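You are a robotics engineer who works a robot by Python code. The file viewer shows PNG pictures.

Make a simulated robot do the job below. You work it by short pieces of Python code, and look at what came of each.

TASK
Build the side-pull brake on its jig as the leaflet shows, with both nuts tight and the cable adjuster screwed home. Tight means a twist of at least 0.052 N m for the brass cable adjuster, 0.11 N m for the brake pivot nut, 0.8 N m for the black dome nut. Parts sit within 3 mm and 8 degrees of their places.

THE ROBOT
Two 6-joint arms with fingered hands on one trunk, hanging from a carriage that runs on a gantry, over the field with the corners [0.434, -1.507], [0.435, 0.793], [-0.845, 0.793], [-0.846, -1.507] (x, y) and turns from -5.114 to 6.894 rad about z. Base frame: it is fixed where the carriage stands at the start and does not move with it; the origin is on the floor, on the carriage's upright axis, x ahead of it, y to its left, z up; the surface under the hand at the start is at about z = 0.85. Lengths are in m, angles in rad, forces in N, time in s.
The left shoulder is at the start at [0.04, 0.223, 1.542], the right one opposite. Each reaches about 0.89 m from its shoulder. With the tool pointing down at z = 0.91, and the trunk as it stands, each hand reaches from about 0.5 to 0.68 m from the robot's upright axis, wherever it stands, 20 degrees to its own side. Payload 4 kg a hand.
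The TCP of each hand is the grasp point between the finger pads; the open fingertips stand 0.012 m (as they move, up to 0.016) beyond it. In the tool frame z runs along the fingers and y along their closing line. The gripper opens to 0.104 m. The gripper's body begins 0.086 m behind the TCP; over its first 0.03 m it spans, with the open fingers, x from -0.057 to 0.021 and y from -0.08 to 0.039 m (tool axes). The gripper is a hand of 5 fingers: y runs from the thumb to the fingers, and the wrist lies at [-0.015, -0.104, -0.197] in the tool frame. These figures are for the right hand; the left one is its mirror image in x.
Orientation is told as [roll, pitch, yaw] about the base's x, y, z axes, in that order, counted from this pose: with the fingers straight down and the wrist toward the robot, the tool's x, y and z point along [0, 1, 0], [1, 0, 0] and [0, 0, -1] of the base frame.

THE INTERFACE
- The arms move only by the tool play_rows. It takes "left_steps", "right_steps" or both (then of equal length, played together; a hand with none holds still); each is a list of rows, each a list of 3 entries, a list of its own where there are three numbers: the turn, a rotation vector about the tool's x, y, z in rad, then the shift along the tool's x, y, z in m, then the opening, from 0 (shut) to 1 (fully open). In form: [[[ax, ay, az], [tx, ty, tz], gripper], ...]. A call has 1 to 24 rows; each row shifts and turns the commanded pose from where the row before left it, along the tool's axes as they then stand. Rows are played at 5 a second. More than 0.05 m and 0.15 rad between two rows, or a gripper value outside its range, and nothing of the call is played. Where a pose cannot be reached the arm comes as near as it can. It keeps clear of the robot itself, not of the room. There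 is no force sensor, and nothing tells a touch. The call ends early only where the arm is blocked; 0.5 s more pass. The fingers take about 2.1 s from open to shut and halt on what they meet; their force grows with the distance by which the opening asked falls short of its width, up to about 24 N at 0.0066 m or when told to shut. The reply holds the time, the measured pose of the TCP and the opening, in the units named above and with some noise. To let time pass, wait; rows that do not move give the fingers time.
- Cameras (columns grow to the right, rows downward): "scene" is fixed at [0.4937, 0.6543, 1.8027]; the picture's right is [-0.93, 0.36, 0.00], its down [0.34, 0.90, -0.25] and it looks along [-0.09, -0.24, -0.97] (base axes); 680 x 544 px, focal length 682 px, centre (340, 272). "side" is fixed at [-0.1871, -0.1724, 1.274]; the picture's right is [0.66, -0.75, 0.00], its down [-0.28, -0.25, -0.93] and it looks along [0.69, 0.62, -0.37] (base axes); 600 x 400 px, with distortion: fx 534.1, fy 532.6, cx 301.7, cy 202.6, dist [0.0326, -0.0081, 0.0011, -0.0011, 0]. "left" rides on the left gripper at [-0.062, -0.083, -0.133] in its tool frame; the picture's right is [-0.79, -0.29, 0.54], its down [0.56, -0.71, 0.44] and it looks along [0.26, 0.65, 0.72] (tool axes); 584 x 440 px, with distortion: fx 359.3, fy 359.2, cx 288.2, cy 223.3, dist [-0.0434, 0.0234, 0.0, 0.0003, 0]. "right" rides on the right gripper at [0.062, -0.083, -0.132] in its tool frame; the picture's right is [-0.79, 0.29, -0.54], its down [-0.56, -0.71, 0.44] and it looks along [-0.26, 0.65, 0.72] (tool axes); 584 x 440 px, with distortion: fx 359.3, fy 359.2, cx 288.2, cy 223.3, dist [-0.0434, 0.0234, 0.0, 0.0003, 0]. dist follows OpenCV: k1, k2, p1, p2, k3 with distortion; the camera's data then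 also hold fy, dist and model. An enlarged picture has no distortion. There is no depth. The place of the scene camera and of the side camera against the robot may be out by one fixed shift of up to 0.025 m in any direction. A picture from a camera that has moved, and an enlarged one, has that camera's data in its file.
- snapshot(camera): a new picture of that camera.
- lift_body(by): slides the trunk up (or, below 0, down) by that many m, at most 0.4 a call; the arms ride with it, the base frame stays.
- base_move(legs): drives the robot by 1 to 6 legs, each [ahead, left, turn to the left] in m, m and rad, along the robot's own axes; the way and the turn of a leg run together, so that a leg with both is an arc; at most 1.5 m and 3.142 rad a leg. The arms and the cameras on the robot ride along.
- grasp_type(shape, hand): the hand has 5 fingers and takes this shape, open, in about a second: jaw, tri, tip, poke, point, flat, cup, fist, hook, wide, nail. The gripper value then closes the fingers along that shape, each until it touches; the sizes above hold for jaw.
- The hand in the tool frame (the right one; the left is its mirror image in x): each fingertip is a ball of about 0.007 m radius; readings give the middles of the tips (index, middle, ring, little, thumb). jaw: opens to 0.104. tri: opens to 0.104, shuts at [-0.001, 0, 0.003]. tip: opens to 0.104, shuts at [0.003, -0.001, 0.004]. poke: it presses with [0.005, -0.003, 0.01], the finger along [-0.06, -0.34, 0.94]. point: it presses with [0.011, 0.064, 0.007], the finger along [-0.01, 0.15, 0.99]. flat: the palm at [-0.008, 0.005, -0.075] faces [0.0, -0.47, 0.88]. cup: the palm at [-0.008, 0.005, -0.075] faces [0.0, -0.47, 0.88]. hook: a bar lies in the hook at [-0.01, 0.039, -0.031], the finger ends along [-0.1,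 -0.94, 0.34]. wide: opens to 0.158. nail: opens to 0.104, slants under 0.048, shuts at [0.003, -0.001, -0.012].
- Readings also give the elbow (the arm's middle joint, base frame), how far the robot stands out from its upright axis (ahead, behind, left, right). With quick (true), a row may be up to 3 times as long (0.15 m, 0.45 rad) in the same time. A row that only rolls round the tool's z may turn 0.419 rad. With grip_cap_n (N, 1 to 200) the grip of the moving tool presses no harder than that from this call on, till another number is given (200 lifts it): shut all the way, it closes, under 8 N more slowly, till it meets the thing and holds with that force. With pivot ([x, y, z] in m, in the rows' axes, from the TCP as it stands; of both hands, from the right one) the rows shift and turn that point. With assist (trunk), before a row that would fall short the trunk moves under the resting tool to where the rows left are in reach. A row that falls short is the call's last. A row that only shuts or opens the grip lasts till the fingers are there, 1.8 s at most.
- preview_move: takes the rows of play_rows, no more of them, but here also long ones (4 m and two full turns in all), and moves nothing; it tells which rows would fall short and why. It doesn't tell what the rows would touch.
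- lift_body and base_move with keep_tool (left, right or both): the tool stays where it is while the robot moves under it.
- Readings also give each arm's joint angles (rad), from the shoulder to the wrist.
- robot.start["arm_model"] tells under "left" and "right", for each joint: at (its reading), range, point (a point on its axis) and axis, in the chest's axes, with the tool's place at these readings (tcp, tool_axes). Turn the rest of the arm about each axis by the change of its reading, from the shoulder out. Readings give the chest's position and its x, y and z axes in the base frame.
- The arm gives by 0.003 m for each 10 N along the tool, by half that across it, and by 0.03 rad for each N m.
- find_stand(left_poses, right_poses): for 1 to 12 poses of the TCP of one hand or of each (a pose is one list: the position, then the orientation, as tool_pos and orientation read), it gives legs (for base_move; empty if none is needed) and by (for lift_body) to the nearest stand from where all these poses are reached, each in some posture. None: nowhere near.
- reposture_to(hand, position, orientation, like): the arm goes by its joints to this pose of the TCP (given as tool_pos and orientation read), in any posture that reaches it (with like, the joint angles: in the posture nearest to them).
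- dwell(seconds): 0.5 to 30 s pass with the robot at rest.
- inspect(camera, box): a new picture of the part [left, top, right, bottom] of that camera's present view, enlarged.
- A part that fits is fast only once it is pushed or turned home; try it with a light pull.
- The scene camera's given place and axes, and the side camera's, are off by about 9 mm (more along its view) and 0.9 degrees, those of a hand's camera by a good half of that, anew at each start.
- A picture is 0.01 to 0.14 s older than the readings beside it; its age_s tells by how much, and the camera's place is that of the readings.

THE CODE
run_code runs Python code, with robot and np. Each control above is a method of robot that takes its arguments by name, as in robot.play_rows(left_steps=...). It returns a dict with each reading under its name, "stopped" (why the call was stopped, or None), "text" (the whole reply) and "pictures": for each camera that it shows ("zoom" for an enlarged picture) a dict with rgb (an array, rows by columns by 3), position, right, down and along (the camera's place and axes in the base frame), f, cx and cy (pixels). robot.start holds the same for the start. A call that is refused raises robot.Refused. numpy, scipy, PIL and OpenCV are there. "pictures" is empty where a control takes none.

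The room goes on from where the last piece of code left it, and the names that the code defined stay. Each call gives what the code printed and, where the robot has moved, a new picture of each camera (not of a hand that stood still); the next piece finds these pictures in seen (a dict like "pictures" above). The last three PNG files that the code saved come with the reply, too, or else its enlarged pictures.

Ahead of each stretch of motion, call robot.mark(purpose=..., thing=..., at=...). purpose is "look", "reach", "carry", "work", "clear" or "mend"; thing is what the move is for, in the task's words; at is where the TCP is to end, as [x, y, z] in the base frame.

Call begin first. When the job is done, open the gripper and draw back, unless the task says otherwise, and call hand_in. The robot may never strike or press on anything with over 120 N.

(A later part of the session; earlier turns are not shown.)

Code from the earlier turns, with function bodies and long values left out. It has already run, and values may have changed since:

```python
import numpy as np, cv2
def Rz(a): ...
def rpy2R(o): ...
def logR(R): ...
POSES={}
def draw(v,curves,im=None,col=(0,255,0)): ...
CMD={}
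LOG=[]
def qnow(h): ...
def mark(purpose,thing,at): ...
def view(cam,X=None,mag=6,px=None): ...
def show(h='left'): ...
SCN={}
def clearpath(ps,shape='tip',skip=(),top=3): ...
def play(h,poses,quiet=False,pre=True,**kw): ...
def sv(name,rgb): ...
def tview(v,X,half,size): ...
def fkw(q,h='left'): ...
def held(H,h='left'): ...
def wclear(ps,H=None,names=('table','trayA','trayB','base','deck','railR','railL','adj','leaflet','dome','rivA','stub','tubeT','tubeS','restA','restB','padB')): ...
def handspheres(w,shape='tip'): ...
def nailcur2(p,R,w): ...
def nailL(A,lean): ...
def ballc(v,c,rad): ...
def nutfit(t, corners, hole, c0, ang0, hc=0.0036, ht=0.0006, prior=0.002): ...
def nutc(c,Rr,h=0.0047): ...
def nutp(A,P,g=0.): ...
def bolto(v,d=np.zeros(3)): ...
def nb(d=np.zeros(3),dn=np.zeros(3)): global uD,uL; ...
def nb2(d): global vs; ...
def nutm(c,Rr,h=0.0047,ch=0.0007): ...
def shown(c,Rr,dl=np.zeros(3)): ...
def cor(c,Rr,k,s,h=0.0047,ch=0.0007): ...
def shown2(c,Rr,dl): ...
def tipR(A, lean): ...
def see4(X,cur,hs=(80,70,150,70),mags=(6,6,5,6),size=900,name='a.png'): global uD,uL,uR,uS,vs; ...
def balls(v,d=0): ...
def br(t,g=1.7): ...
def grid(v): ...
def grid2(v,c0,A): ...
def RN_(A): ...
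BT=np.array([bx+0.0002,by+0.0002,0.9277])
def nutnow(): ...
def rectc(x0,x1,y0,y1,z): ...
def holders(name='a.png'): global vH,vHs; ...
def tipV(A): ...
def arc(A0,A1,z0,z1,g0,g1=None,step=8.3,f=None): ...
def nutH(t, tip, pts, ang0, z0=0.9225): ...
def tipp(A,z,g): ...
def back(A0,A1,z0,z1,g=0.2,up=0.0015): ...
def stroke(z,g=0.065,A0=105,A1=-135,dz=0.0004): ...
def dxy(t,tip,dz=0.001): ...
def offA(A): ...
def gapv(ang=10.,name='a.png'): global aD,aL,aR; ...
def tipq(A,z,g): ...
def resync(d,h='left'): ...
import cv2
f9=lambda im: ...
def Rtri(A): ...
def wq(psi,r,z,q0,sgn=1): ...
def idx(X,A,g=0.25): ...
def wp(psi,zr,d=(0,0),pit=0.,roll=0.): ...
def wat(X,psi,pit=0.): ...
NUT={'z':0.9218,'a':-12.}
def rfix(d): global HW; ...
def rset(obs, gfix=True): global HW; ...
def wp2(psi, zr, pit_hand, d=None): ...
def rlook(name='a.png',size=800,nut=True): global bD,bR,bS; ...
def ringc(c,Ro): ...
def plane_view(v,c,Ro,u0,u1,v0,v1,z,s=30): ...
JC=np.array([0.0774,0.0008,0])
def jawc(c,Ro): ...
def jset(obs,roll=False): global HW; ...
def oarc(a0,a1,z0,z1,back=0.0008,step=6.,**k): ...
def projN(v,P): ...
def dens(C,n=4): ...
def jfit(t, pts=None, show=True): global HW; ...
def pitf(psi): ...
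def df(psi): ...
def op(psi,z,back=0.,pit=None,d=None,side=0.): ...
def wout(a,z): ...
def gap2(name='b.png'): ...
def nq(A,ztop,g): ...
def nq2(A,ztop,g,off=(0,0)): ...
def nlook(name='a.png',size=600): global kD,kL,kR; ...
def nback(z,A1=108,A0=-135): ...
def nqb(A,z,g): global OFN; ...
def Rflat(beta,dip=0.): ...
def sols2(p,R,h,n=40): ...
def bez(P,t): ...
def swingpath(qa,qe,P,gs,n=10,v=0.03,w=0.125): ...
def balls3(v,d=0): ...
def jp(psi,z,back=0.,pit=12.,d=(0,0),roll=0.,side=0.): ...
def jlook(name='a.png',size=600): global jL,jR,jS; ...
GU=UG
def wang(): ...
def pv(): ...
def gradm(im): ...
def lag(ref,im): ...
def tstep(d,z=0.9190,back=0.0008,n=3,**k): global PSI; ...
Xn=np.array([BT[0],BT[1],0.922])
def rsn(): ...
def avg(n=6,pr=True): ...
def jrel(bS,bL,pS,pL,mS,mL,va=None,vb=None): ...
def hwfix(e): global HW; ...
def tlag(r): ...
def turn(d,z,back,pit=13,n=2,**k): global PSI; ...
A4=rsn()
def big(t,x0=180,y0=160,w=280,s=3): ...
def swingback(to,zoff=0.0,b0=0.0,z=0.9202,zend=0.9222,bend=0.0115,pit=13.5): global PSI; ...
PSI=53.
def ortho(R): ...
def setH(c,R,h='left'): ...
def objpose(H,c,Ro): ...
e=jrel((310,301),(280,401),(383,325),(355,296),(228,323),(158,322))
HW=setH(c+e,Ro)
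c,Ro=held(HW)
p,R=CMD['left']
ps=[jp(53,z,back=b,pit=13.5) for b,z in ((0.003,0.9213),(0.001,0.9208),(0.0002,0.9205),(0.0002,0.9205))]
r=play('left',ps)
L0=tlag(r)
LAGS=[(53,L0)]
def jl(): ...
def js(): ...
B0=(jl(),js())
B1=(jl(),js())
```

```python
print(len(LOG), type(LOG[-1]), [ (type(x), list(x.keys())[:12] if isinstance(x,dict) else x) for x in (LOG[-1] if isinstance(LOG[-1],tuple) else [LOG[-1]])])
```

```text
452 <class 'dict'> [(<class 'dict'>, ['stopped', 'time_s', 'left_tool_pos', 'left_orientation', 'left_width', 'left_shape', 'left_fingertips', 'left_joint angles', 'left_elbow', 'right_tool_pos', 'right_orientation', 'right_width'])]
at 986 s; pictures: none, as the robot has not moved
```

```python
def q6(r): q=r['left_joint angles']; return np.array(q[:2]+q[3:])
print(q6(LOG[-1]),qnow('left'))
ks=[k for k in POSES if k.startswith('left') and k[4:].isdigit() and int(k[4:])>=416]
ks.sort(key=lambda k:int(k[4:])); 
L_=LOG[-len(ks):]
for k,r_ in zip(ks,L_):
    p,R=POSES[k]; R=ortho(R); pf,Rf=fkw(q6(r_),'left')[:2]; Rr=rpy2R(r_['left_orientation'])
    ps_=np.degrees(np.arctan2(BT[1]-p[1],BT[0]-p[0]))
    print(k,r_['time_s'],round(ps_,1),'fk dp(tool)',(R.T@(pf-p-[0,-0.0012,0])*1e3).round(1),'rot fk(tool)',(R.T@logR(Rf@R.T)*1e3).round(0),'read',(R.T@(np.array(r_['left_tool_pos'])-p)*1e3).round(1),(R.T@logR(Rr@R.T)*1e3).round(0), r_['chest position'][2], np.array(r_['left_fingertips'])[[0,1,4]].ravel().round(4)*1e3)
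```

```text
[-0.623  0.087  1.908 -0.738 -1.145 -1.902] [-0.623  0.087  1.908 -0.738 -1.145 -1.902]
left416 948.4 54.8 fk dp(tool) [0.6 0.6 0.8] rot fk(tool) [-2. -7. -2.] read [-1.   0.   0.6] [-1. -8. -1.] 1.4424 [-6.2  7.   3.1  9.5  5.   4.7  0.3 -6.2  2.6]
left417 949.2 48.8 fk dp(tool) [0.4 0.2 1.1] rot fk(tool) [-4. -2. -0.] read [-1.   0.9  0.5] [-2. -5. -0.] 1.4424 [-6.2  7.   3.1  9.5  5.   4.7  0.3 -6.2  2.6]
left418 950.1 42.8 fk dp(tool) [0.2 0.  1.5] rot fk(tool) [-5. -7.  1.] read [-0.8  0.6  1.7] [-6. -9.  1.] 1.4424 [-6.2  7.   3.1  9.5  5.   4.7  0.3 -6.2  2.6]
left419 950.9 36.8 fk dp(tool) [1.1 0.6 1.7] rot fk(tool) [-4. -2. -4.] read [-0.8 -0.5  2.8] [-1. -2. -2.] 1.4424 [-6.2  7.   3.1  9.5  5.   4.7  0.3 -6.2  2.6]
left420 952.1 30.8 fk dp(tool) [0.5 0.6 1.6] rot fk(tool) [-5. -7. -0.] read [-1.   0.9 -0. ] [-6. -5.  1.] 1.4424 [-6.2  7.   3.1  9.5  5.   4.7  0.3 -6.2  2.6]
left421 952.9 24.7 fk dp(tool) [0.6 0.8 1.2] rot fk(tool) [ 0.  1. -4.] read [-0.5  0.6  0.5] [ 0. -2. -4.] 1.4424 [-6.2  7.   3.1  9.5  5.   4.7  0.3 -6.2  2.6]
left422 953.7 18.7 fk dp(tool) [1.2 1.  1.2] rot fk(tool) [-4. -3. -5.] read [-0.2  1.3  0.4] [-2. -5. -5.] 1.4424 [-6.2  7.   3.1  9.5  5.   4.7  0.3 -6.2  2.6]
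left423 954.6 12.7 fk dp(tool) [0.4 0.8 2. ] rot fk(tool) [-2. -4. -4.] read [-1.   1.7  0.8] [-2. -2. -3.] 1.4424 [-6.2  7.   3.1  9.5  5.   4.7  0.3 -6.2  2.6]
left424 955.4 6.7 fk dp(tool) [0.4 1.3 1.3] rot fk(tool) [-6. -8. -3.] read [-1.2  1.7  1.2] [-4. -6. -2.] 1.4424 [-6.   5.5  3.9  9.5  5.   4.7  0.3 -6.2  2.6]
left425 956.3 0.7 fk dp(tool) [-0.2  1.6  2.1] rot fk(tool) [-4. -3. -0.] read [-0.9  1.9  0.8] [-3. -4. -2.] 1.4424 [-6.   5.5  3.9  9.5  4.5  2.9  0.3 -6.2  2.6]
left426 957.1 -5.3 fk dp(tool) [-0.4  2.2  1.4] rot fk(tool) [-5. -3. -5.] read [-0.7  2.   0.9] [-5. -3. -3.] 1.4424 [-6.   5.5  3.9  9.5  4.5  2.9  0.3 -6.2  2.6]
left427 958.0 -11.3 fk dp(tool) [-0.9  2.   2.6] rot fk(tool) [-2. -6. -2.] read [-0.5  1.8  1.9] [-3. -7. -3.] 1.4424 [-6.   5.5  3.9  9.5  4.5  2.9  0.3 -6.2  2.6]
left428 958.7 -17.4 fk dp(tool) [-0.4  1.3  1.9] rot fk(tool) [-2.  0.  1.] read [0.  1.5 1. ] [-3. -0.  1.] 1.4424 [-6.   5.5  3.9  9.5  4.5  2.9  0.3 -6.2  2.6]
left429 959.6 -23.4 fk dp(tool) [-0.6  1.8  1.6] rot fk(tool) [-0. -3. -5.] read [-0.1  1.4  0.2] [-1. -1. -4.] 1.4424 [-6.   5.5  3.9  9.5  4.5  2.9  0.3 -6.2  2.6]
left430 960.8 -29.4 fk dp(tool) [-1.4  2.   1.9] rot fk(tool) [ 0. -2. -3.] read [-1.5  2.   1.4] [-0. -4. -2.] 1.4424 [-6.   5.5  3.9  9.5  4.5  2.9  0.3 -6.2  2.6]
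left431 961.7 -35.4 fk dp(tool) [-1.5  3.   0.6] rot fk(tool) [-1. -3. -3.] read [-0.4  3.2  0.3] [ 1. -2. -4.] 1.4424 [-6.   5.5  3.9  9.5  4.5  2.9  0.3 -6.2  2.6]
left432 962.8 -41.5 fk dp(tool) [-1.4  1.5  1.4] rot fk(tool) [ 1. -2. -3.] read [-2.7  3.  -0.3] [ 0. -1. -2.] 1.4424 [-6.   5.5  3.9  9.8  4.8  3.6 -0.7 -5.7  2.5]
left433 963.7 -47.5 fk dp(tool) [-1.5  3.   0.5] rot fk(tool) [-1. -6. -0.] read [-1.1  1.9 -0.5] [ 0. -6. -2.] 1.4424 [-6.   5.5  3.9  9.8  4.8  3.6 -0.7 -5.7  2.5]
left434 964.5 -53.5 fk dp(tool) [-1.8  2.6  0.3] rot fk(tool) [ 2. -2.  1.] read [-1.4  3.3 -0.2] [ 2. -0. -0.] 1.4424 [-6.   5.5  3.9  9.8  4.8  3.6 -0.7 -5.7  2.5]
left435 965.5 -59.5 fk dp(tool) [-1.6  3.1  0.9] rot fk(tool) [ 4. -5. -1.] read [-1.4  3.3  1.3] [ 3. -4. -2.] 1.4424 [-6.   5.5  3.9  9.8  4.8  3.6 -0.7 -5.7  2.5]
left436 966.3 -65.5 fk dp(tool) [-1.9  3.1  0.9] rot fk(tool) [  7. -10.   1.] read [-0.4  3.5 -1.4] [  7. -10.  -0.] 1.4424 [-6.   5.5  3.9  9.8  4.8  3.6 -0.7 -5.7  2.5]
left437 967.4 -71.5 fk dp(tool) [-2.1  3.2 -0.2] rot fk(tool) [ 3. -3.  3.] read [-1.4  3.4 -1.8] [3. 0. 4.] 1.4424 [-6.   5.5  3.9  9.8  4.8  3.6 -0.7 -5.7  2.5]
left438 972.8 47.7 fk dp(tool) [0.4 2.2 0.6] rot fk(tool) [-3. -3. -4.] read [-1.   1.6  1.6] [-1. -4. -4.] 1.4424 [-6.   5.5  3.9 10.2  5.1  3.5 -0.7 -5.7  2.5]
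left439 973.4 50.9 fk dp(tool) [0.4 1.2 1.7] rot fk(tool) [ 0. -1. -2.] read [0.2 2.7 1.8] [ 0. -3. -2.] 1.4424 [-6.1  4.5  3.3 10.2  5.1  3.5  0.7 -6.6  3.3]
left440 974.8 56.4 fk dp(tool) [1.6 0.9 0.9] rot fk(tool) [-2. -6. -5.] read [-0.2  0.9  1.7] [ 0. -6. -6.] 1.4424 [-6.1  4.5  3.3 10.2  5.1  3.5  0.7 -6.6  3.3]
left441 975.7 55.9 fk dp(tool) [1.2 0.6 1.3] rot fk(tool) [-1. -5. -5.] read [-1.4  0.7  1.7] [ 1. -5. -5.] 1.4424 [-5.3  5.2  3.3 10.2  5.1  3.5  1.5 -7.6  2.8]
left442 977.2 49.9 fk dp(tool) [1.1 2.  0.4] rot fk(tool) [-2. -1. -5.] read [0.3 2.8 1.5] [-0.  0. -4.] 1.4424 [-5.3  5.2  3.3 10.2  5.1  3.5  0.8 -5.6  3.2]
left443 978.1 43.9 fk dp(tool) [0.4 2.1 1.4] rot fk(tool) [-3. -5. -6.] read [0.3 2.1 1.1] [-6. -3. -4.] 1.4424 [-5.3  5.2  3.3 10.2  5.1  3.5  0.8 -5.6  3.2]
left444 978.9 37.9 fk dp(tool) [0.3 2.2 0.6] rot fk(tool) [-4. -2. -3.] read [-0.7  1.3  0.1] [-3. -0. -5.] 1.4424 [-5.3  5.2  3.3 10.2  5.1  3.5  0.8 -5.6  3.2]
left445 979.8 31.9 fk dp(tool) [0.3 2.3 0.2] rot fk(tool) [-7. -3. -6.] read [0.4 2.3 0.5] [-6. -4. -7.] 1.4424 [-5.3  5.2  3.3 10.2  5.1  3.5  0.8 -5.6  3.2]
left446 980.8 25.9 fk dp(tool) [0.5 1.2 1.8] rot fk(tool) [-1. -2. -3.] read [0.1 1.8 0.6] [-2. -1. -4.] 1.4424 [-5.3  5.2  3.3 10.2  5.1  3.5 -0.3 -5.1  3.8]
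left447 981.6 19.9 fk dp(tool) [0.9 2.4 0.7] rot fk(tool) [-5. -3. -3.] read [0.8 2.2 1.2] [-4. -4. -3.] 1.4424 [-5.3  5.2  3.3 10.2  5.1  3.5 -0.3 -5.1  3.8]
left448 982.6 13.9 fk dp(tool) [0.2 2.6 0.6] rot fk(tool) [ 1.  2. -5.] read [0.1 3.2 0.4] [ 1. -1. -5.] 1.4424 [-5.3  5.2  3.3 10.2  5.1  3.5  0.5 -7.4  3.2]
left449 983.3 7.9 fk dp(tool) [0.3 2.6 0.9] rot fk(tool) [ 1. -2. -8.] read [0.2 2.2 1.1] [ 1. -3. -8.] 1.4424 [-5.3  5.2  3.3 10.2  5.1  3.5  0.5 -7.4  3.2]
left450 984.2 1.8 fk dp(tool) [0.  3.  0.5] rot fk(tool) [ 2. -1. -1.] read [ 0.   4.1 -1.4] [ 1. -1. -2.] 1.4424 [-5.3  5.2  3.3 10.2  5.1  3.5  0.5 -7.4  3.2]
left451 985.1 -4.2 fk dp(tool) [0.5 3.6 0.1] rot fk(tool) [ 1. -1. -4.] read [-0.7  3.7 -1.7] [ 3.  0. -5.] 1.4424 [-5.3  5.2  3.3 10.2  5.1  3.5  0.5 -7.4  3.2]
left452 986.2 -6.7 fk dp(tool) [0.7 3.5 0.7] rot fk(tool) [ 0. -3. -6.] read [0.2 2.2 0.1] [ 2. -6. -6.] 1.4424 [-5.3  5.2  3.3 10.2  5.1  3.5 -0.2 -6.5  2.8]
at 986 s; pictures: none, as the robot has not moved
```

```python
resync([0,0,-0.002]); LAGS=LAGS[-3:]
def jpos():
    t=jl(); return t
mark('work','brake pivot nut',jp(-69.5,0.9205,pit=13.5)[0])
JL=[]
for i in range(10):
    base=np.median([l[1][0] for l in LAGS[-3:]])
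    L=turn(6,0.9205,-0.0003,pit=13.5); JL.append((jl(),js()))
    if L[0]>base+1.3 or L[0]>1.8: break
NUT['a']=PSI+15; jlook('a.png')
sv('b.png',np.vstack([np.hstack([cv2.resize(draw(br(B[k],1.3),[]),(360,360)) for B in JL[-5:]]) for k in (0,1)]))
```

```text
psi -15.5 lag fk,read | in, z [ 0.1  0.8 -0.3 -1. ]
psi -21.5 lag fk,read | in, z [ 0.4  0.8 -0.9 -1.4]
psi -27.5 lag fk,read | in, z [ 1.   2.3 -1.  -1.4]
psi -33.5 lag fk,read | in, z [ 0.6  1.8 -1.3 -1.8]
psi -39.5 lag fk,read | in, z [ 1.1  2.2 -1.1 -1.2]
psi -45.5 lag fk,read | in, z [ 0.6  2.4 -1.3 -1.5]
psi -51.5 lag fk,read | in, z [ 1.7  1.8 -0.9 -1.3]
psi -57.5 lag fk,read | in, z [ 0.6  2.1 -1.2 -1.6]
psi -63.5 lag fk,read | in, z [ 1.4  4.1 -1.2 -2. ]
psi -69.5 lag fk,read | in, z [ 1.6  2.3 -1.3 -1.9]
at 995 s; pictures: scene, left, side, a.png, b.png
```

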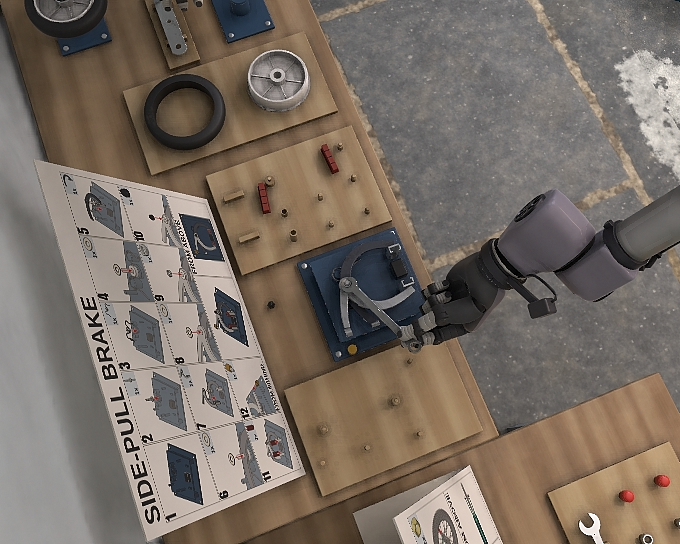

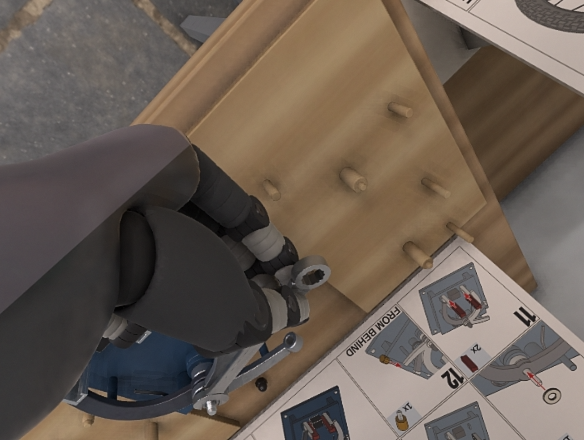

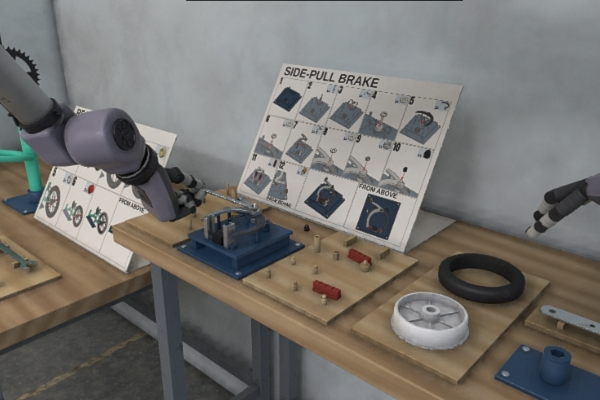

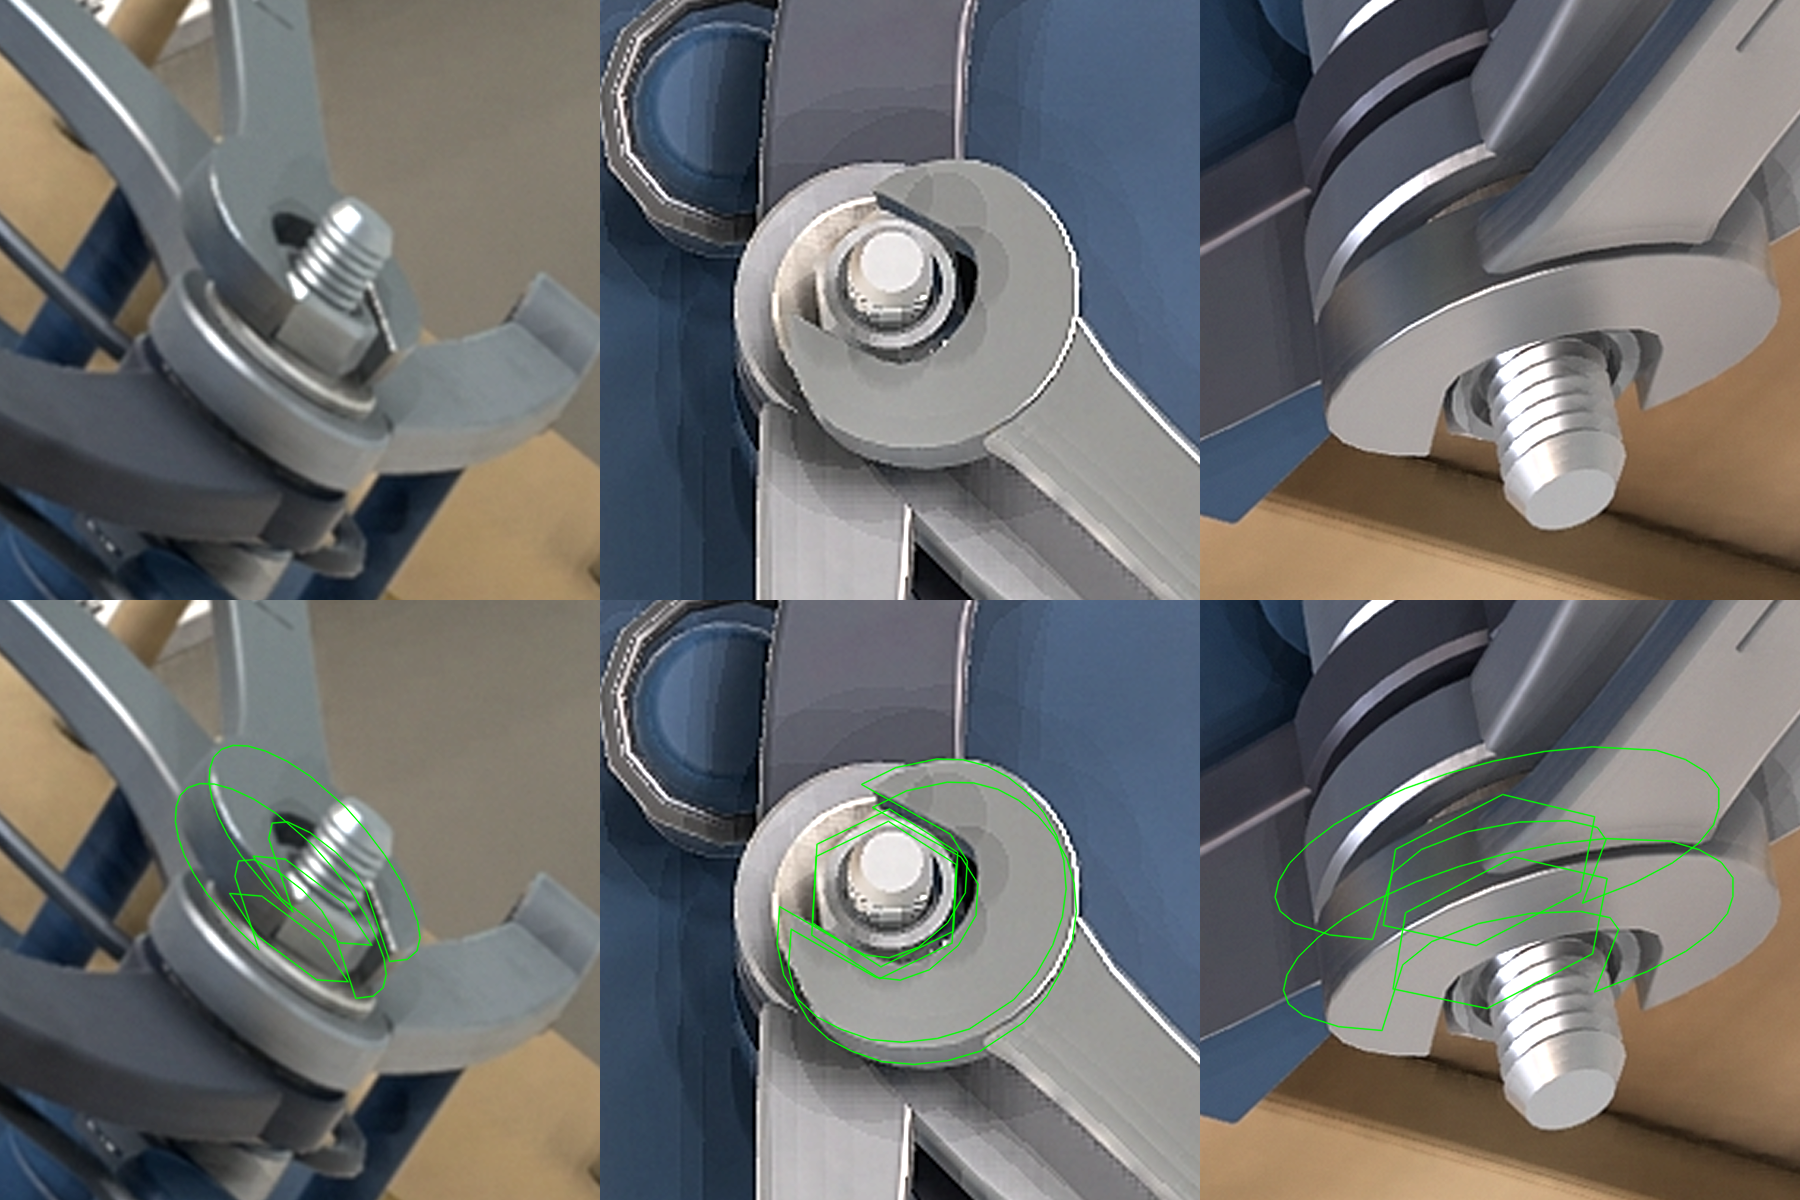

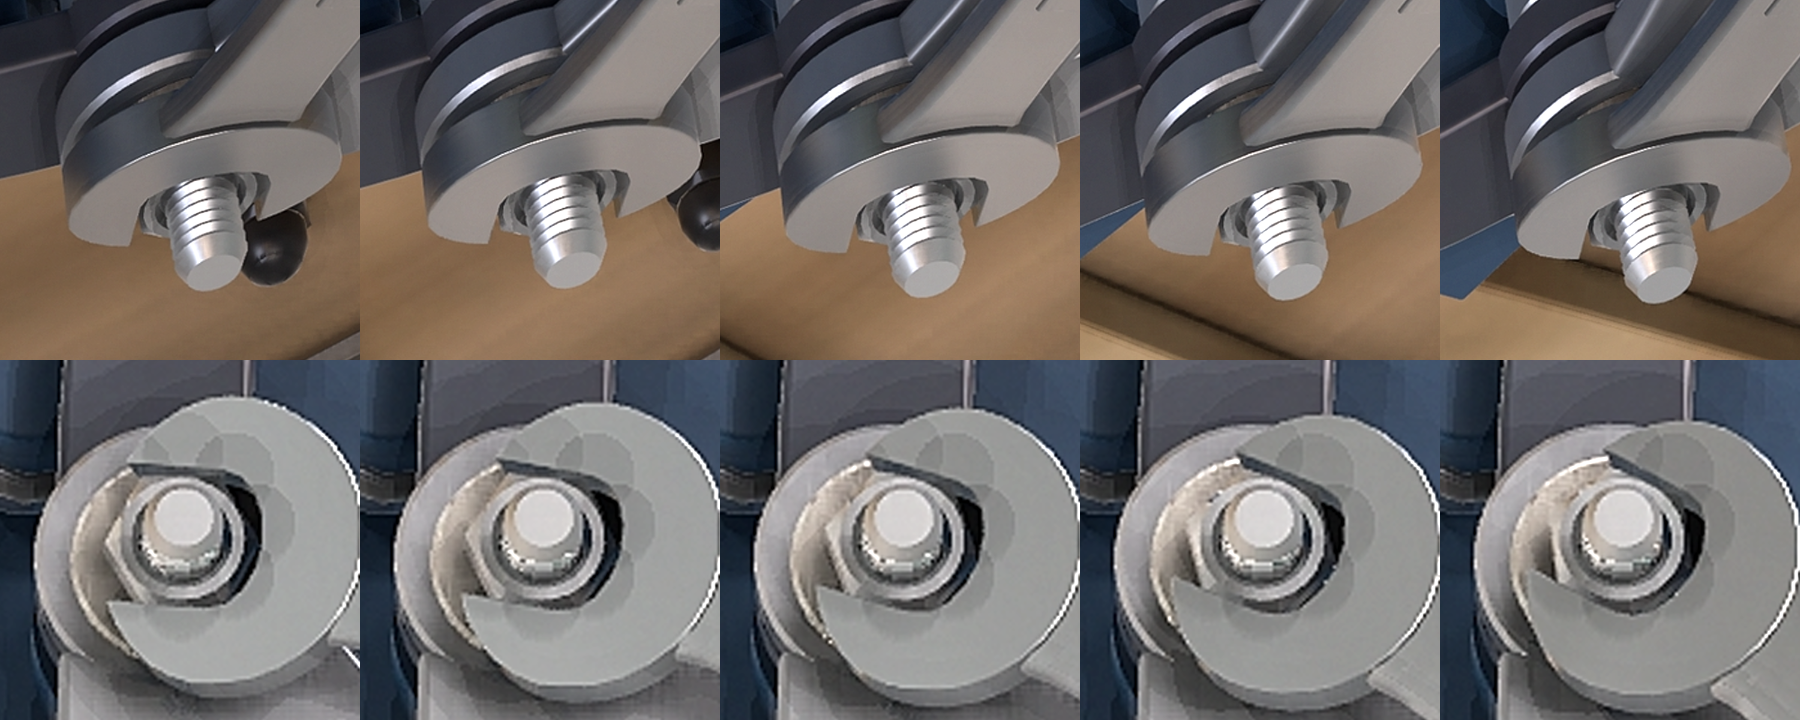

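```python
A5=rsn(); B0=(jl(),js())
mark('work','brake pivot nut',jp(PSI+5,0.9205,pit=13.5)[0])
turn(-5,0.9205,-0.0003,pit=13.5); B1=(jl(),js()); A6=rsn()
sv('a.png',np.vstack([np.hstack([draw(br(t,1.3),[]) for t in B]) for B in (B0,B1)]))
sv('b.png',np.hstack([big(t,s=2.2) for t in (A4,A5,A6)]))
```

```text
psi -64.5 lag fk,read | in, z [ 1.1  1.5 -2.7 -1.4]
at 996 s; pictures: scene, left, side, a.png, b.png
```

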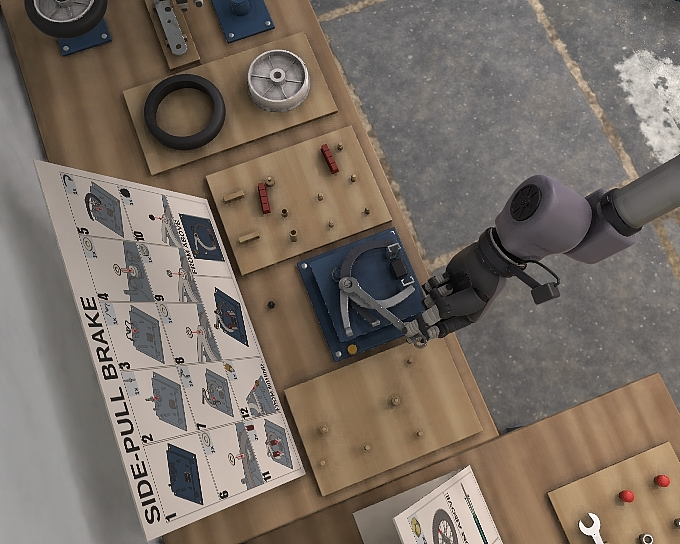

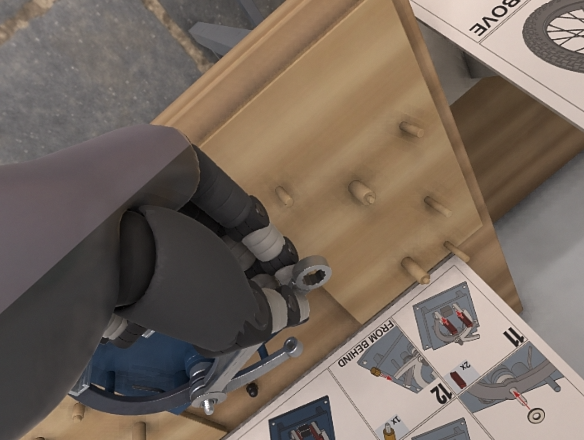

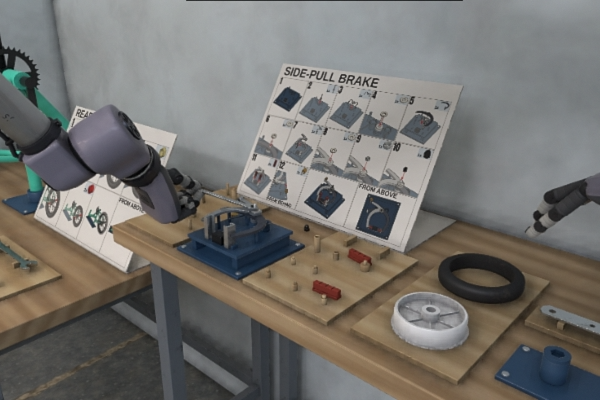

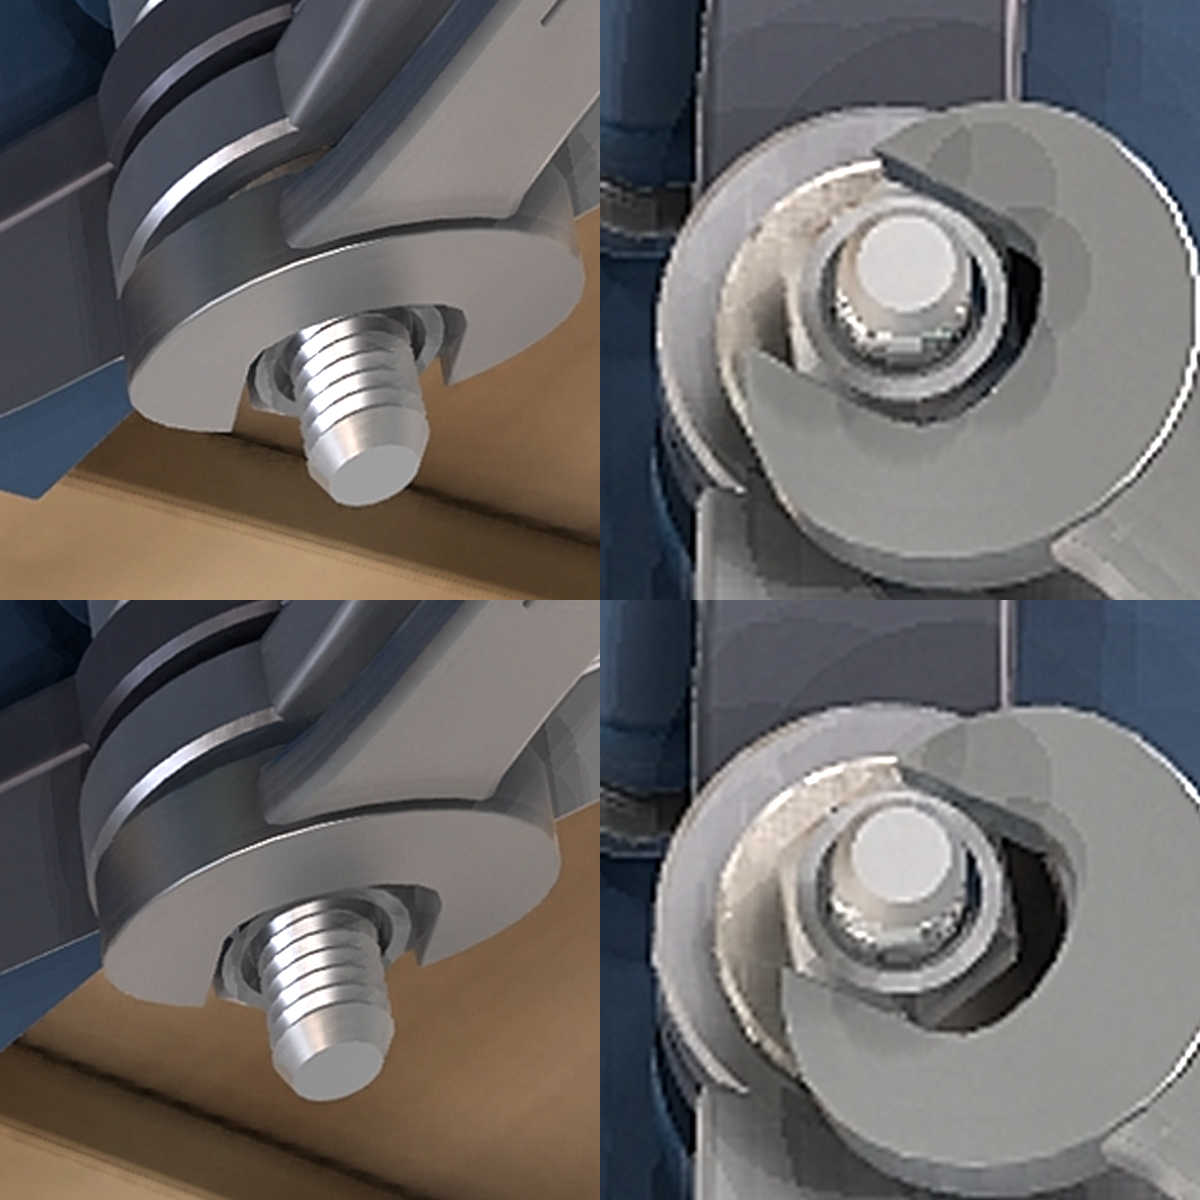

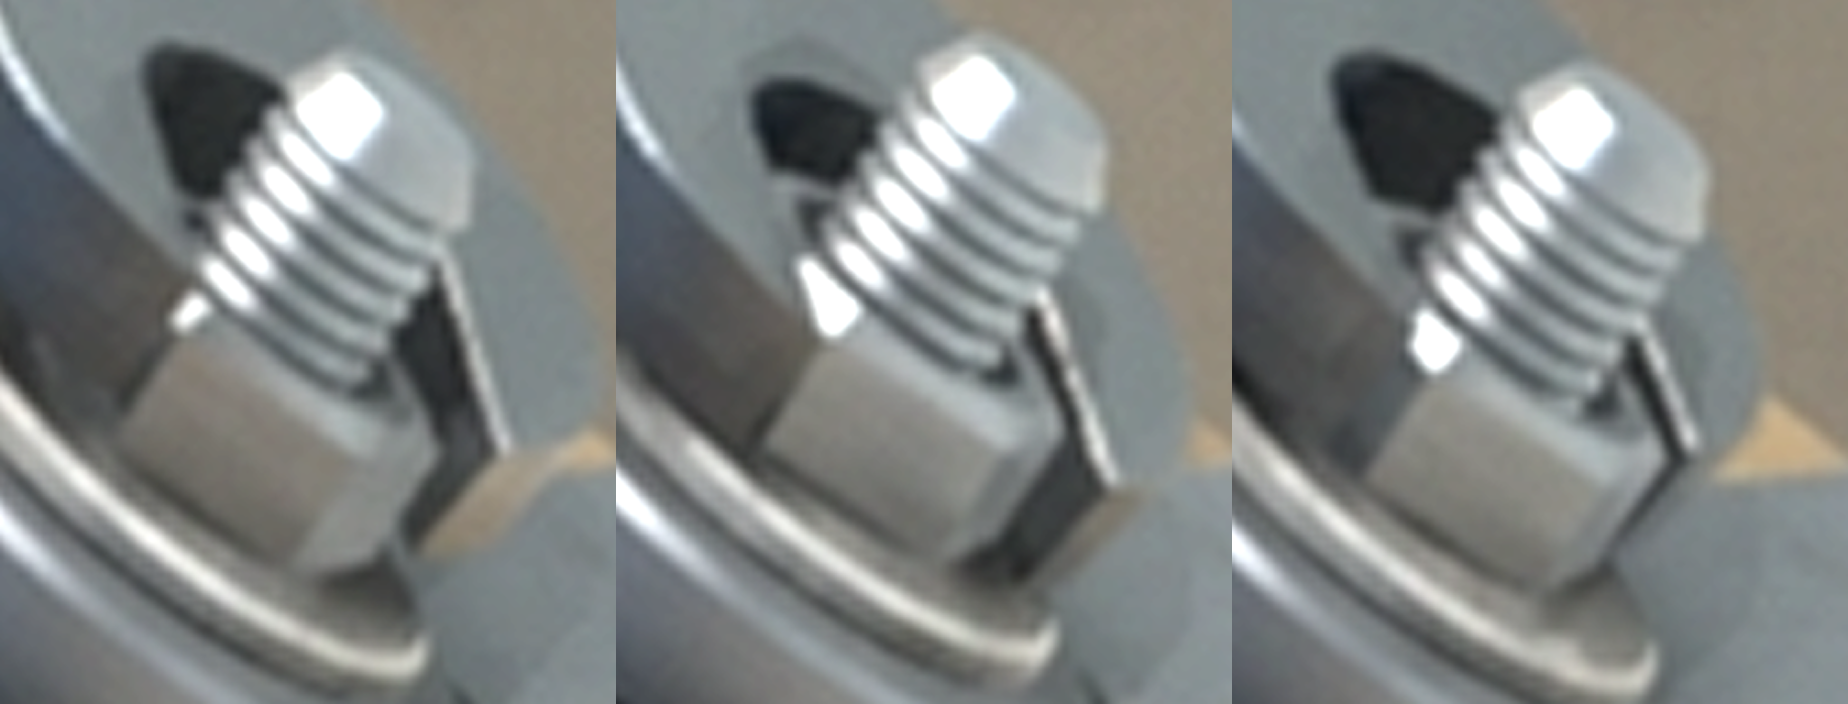

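```python
LAG2=[(a,l) for a,l in LAGS]
mark('work','brake pivot nut',jp(57,0.9225,back=0.0115)[0])
swingback(57,zoff=0.0005,b0=0.0,z=0.9205,zend=0.9225); NUT['a']=72.; BT[2]=0.9279; jlook('a.png')
```

```text
[(3.0, 'hub', 0), (3.3, 'bolt', 1), (3.7, 'lt0', 7)] [(17.9, 'middle', 'hD', 16), (18.4, 'middle', 'hL', 10), (18.5, 'little', 'lt7', 0)]
Traceback (most recent call last):
  File "code558", line 3, in <module>
    swingback(57,zoff=0.0005,b0=0.0,z=0.9205,zend=0.9225); NUT['a']=72.; BT[2]=0.9279; jlook('a.png')
    ~~~~~~~~~^^^^^^^^^^^^^^^^^^^^^^^^^^^^^^^^^^^^^^^^^^^^
  File "code547", line 9, in swingback
    r=play('left',ps); PSI=float(to); return r
RuntimeError: preview: left hand would fall short: row 1 (row 1: joint 5 at its end (1 is at the shoulder); short by 0.003 m and 0.035 rad; the last pose is in reach with the trunk moved by 0.05 m; with assist the robot looks for a place from which the rows are in reach)
at 1002 s; pictures: scene, left, side
```

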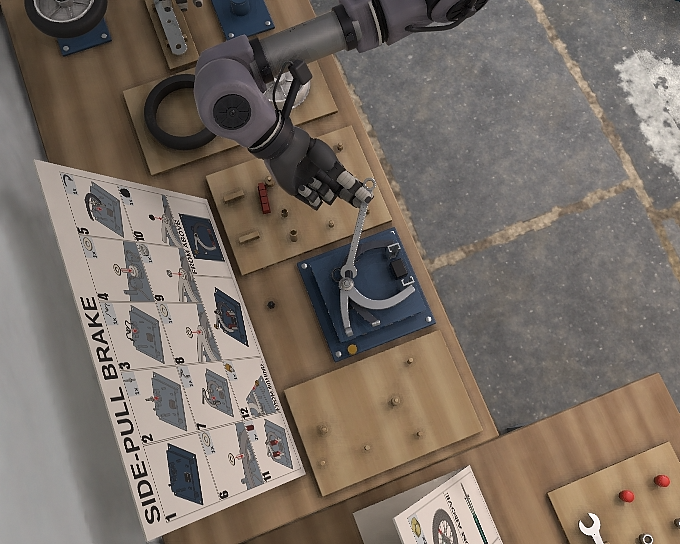

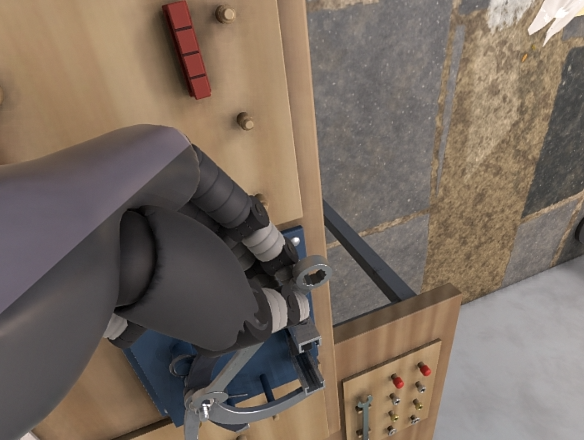

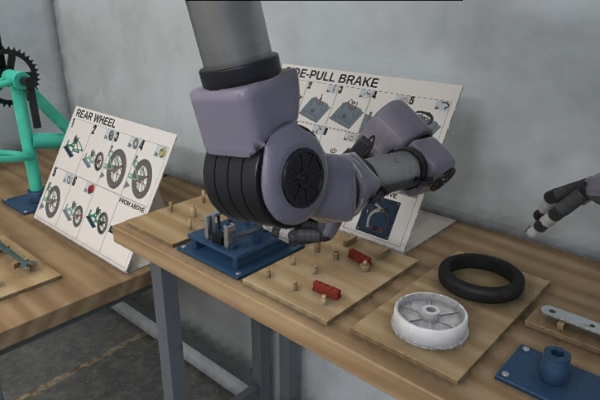

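```python
show('left'); c,Ro=held(HW); f_=Ro@Rz(np.radians(15))@[1,0,0]; PSI=float(np.degrees(np.arctan2(f_[1],f_[0]))-15); print(PSI,c+Ro@JC-BT,qnow('left'))
NUT['a']=72.; BT[2]=0.9279; jlook('a.png')
```

```text
left464 t 1001.6 cmd [0.3325 0.3632 0.9471] rpy [ -50.6   73.7 -108. ] w 0.0 | read-cmd [ 0.5 -0.5 -1.3] fk-cmd [-1.1 -1.7 -0.9] rot [-2. -1.  5.] 
53.76120289385595 [-0.004  -0.011  -0.0055] [ 0.038 -0.134  1.436 -0.709 -2.004 -1.21 ]
at 1002 s; pictures: a.png
```

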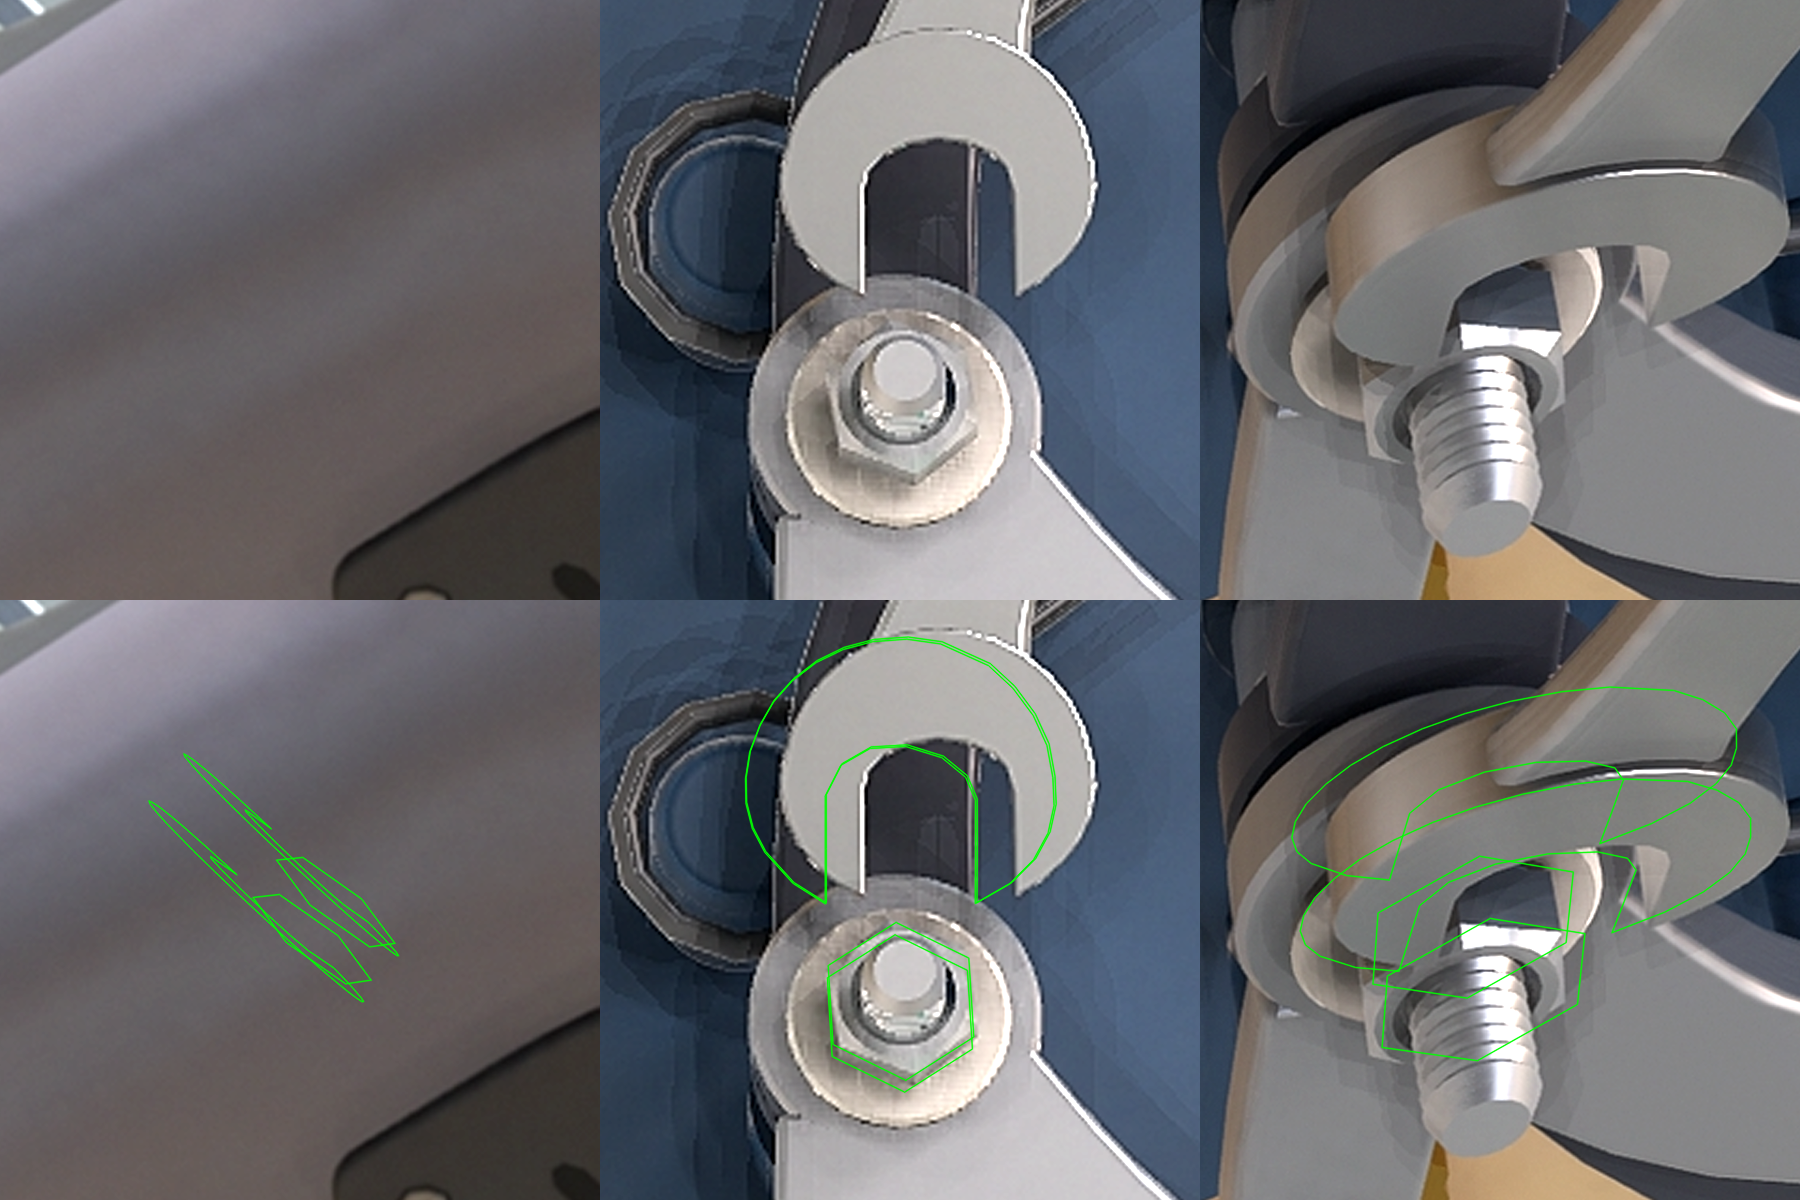

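```python
e=jrel((306,370),(280,527),(418,296),(452,328),(263,293),(240,368))
hwfix(e*0.95)
tt=np.linspace(0,1,10)[1:]; tt=tt*tt*(3-2*tt)*0.5+0.5*tt
ps=[jp(53+(5-53)*t,0.9225+0.001*np.sin(np.pi*t),back=0.013-0.002*t**4,pit=13.5) for t in tt]; ps+=[ps[-1]]
print(wclear(ps,names=[n for n in SCN if n not in('wrench','ring')])[:3], clearpath(ps,'tri',skip=('wrench','ring')))
mark('work','brake pivot nut',ps[-1][0])
play('left',ps); PSI=5.; NUT['a']=80.; jlook('a.png')
```

```text
B-BT [ 0.6 -0.5  0.8] ep [-3.   1.2 -0.4] em [-2.9  0.9 -0.2] in,side,z [-0.1  3.1 -0.3]
[(3.1, 'lt0', 8), (3.5, 'hub', 8), (4.0, 'bolt', 8)] [(15.7, 'middle', 'hD', 6), (25.0, 'middle', 'dk7', 7), (30.7, 'middle', 'dk6', 4)]
left465 t 1003.9 cmd [0.2804 0.4446 0.9468] rpy [ -49.4   74.  -157.3] w 0.0 | read-cmd [-1.6  1.1 -0.4] fk-cmd [-0.2 -0.8 -0.4] rot [-0. -0.  2.]
at 1004 s; pictures: scene, left, side, a.png
```

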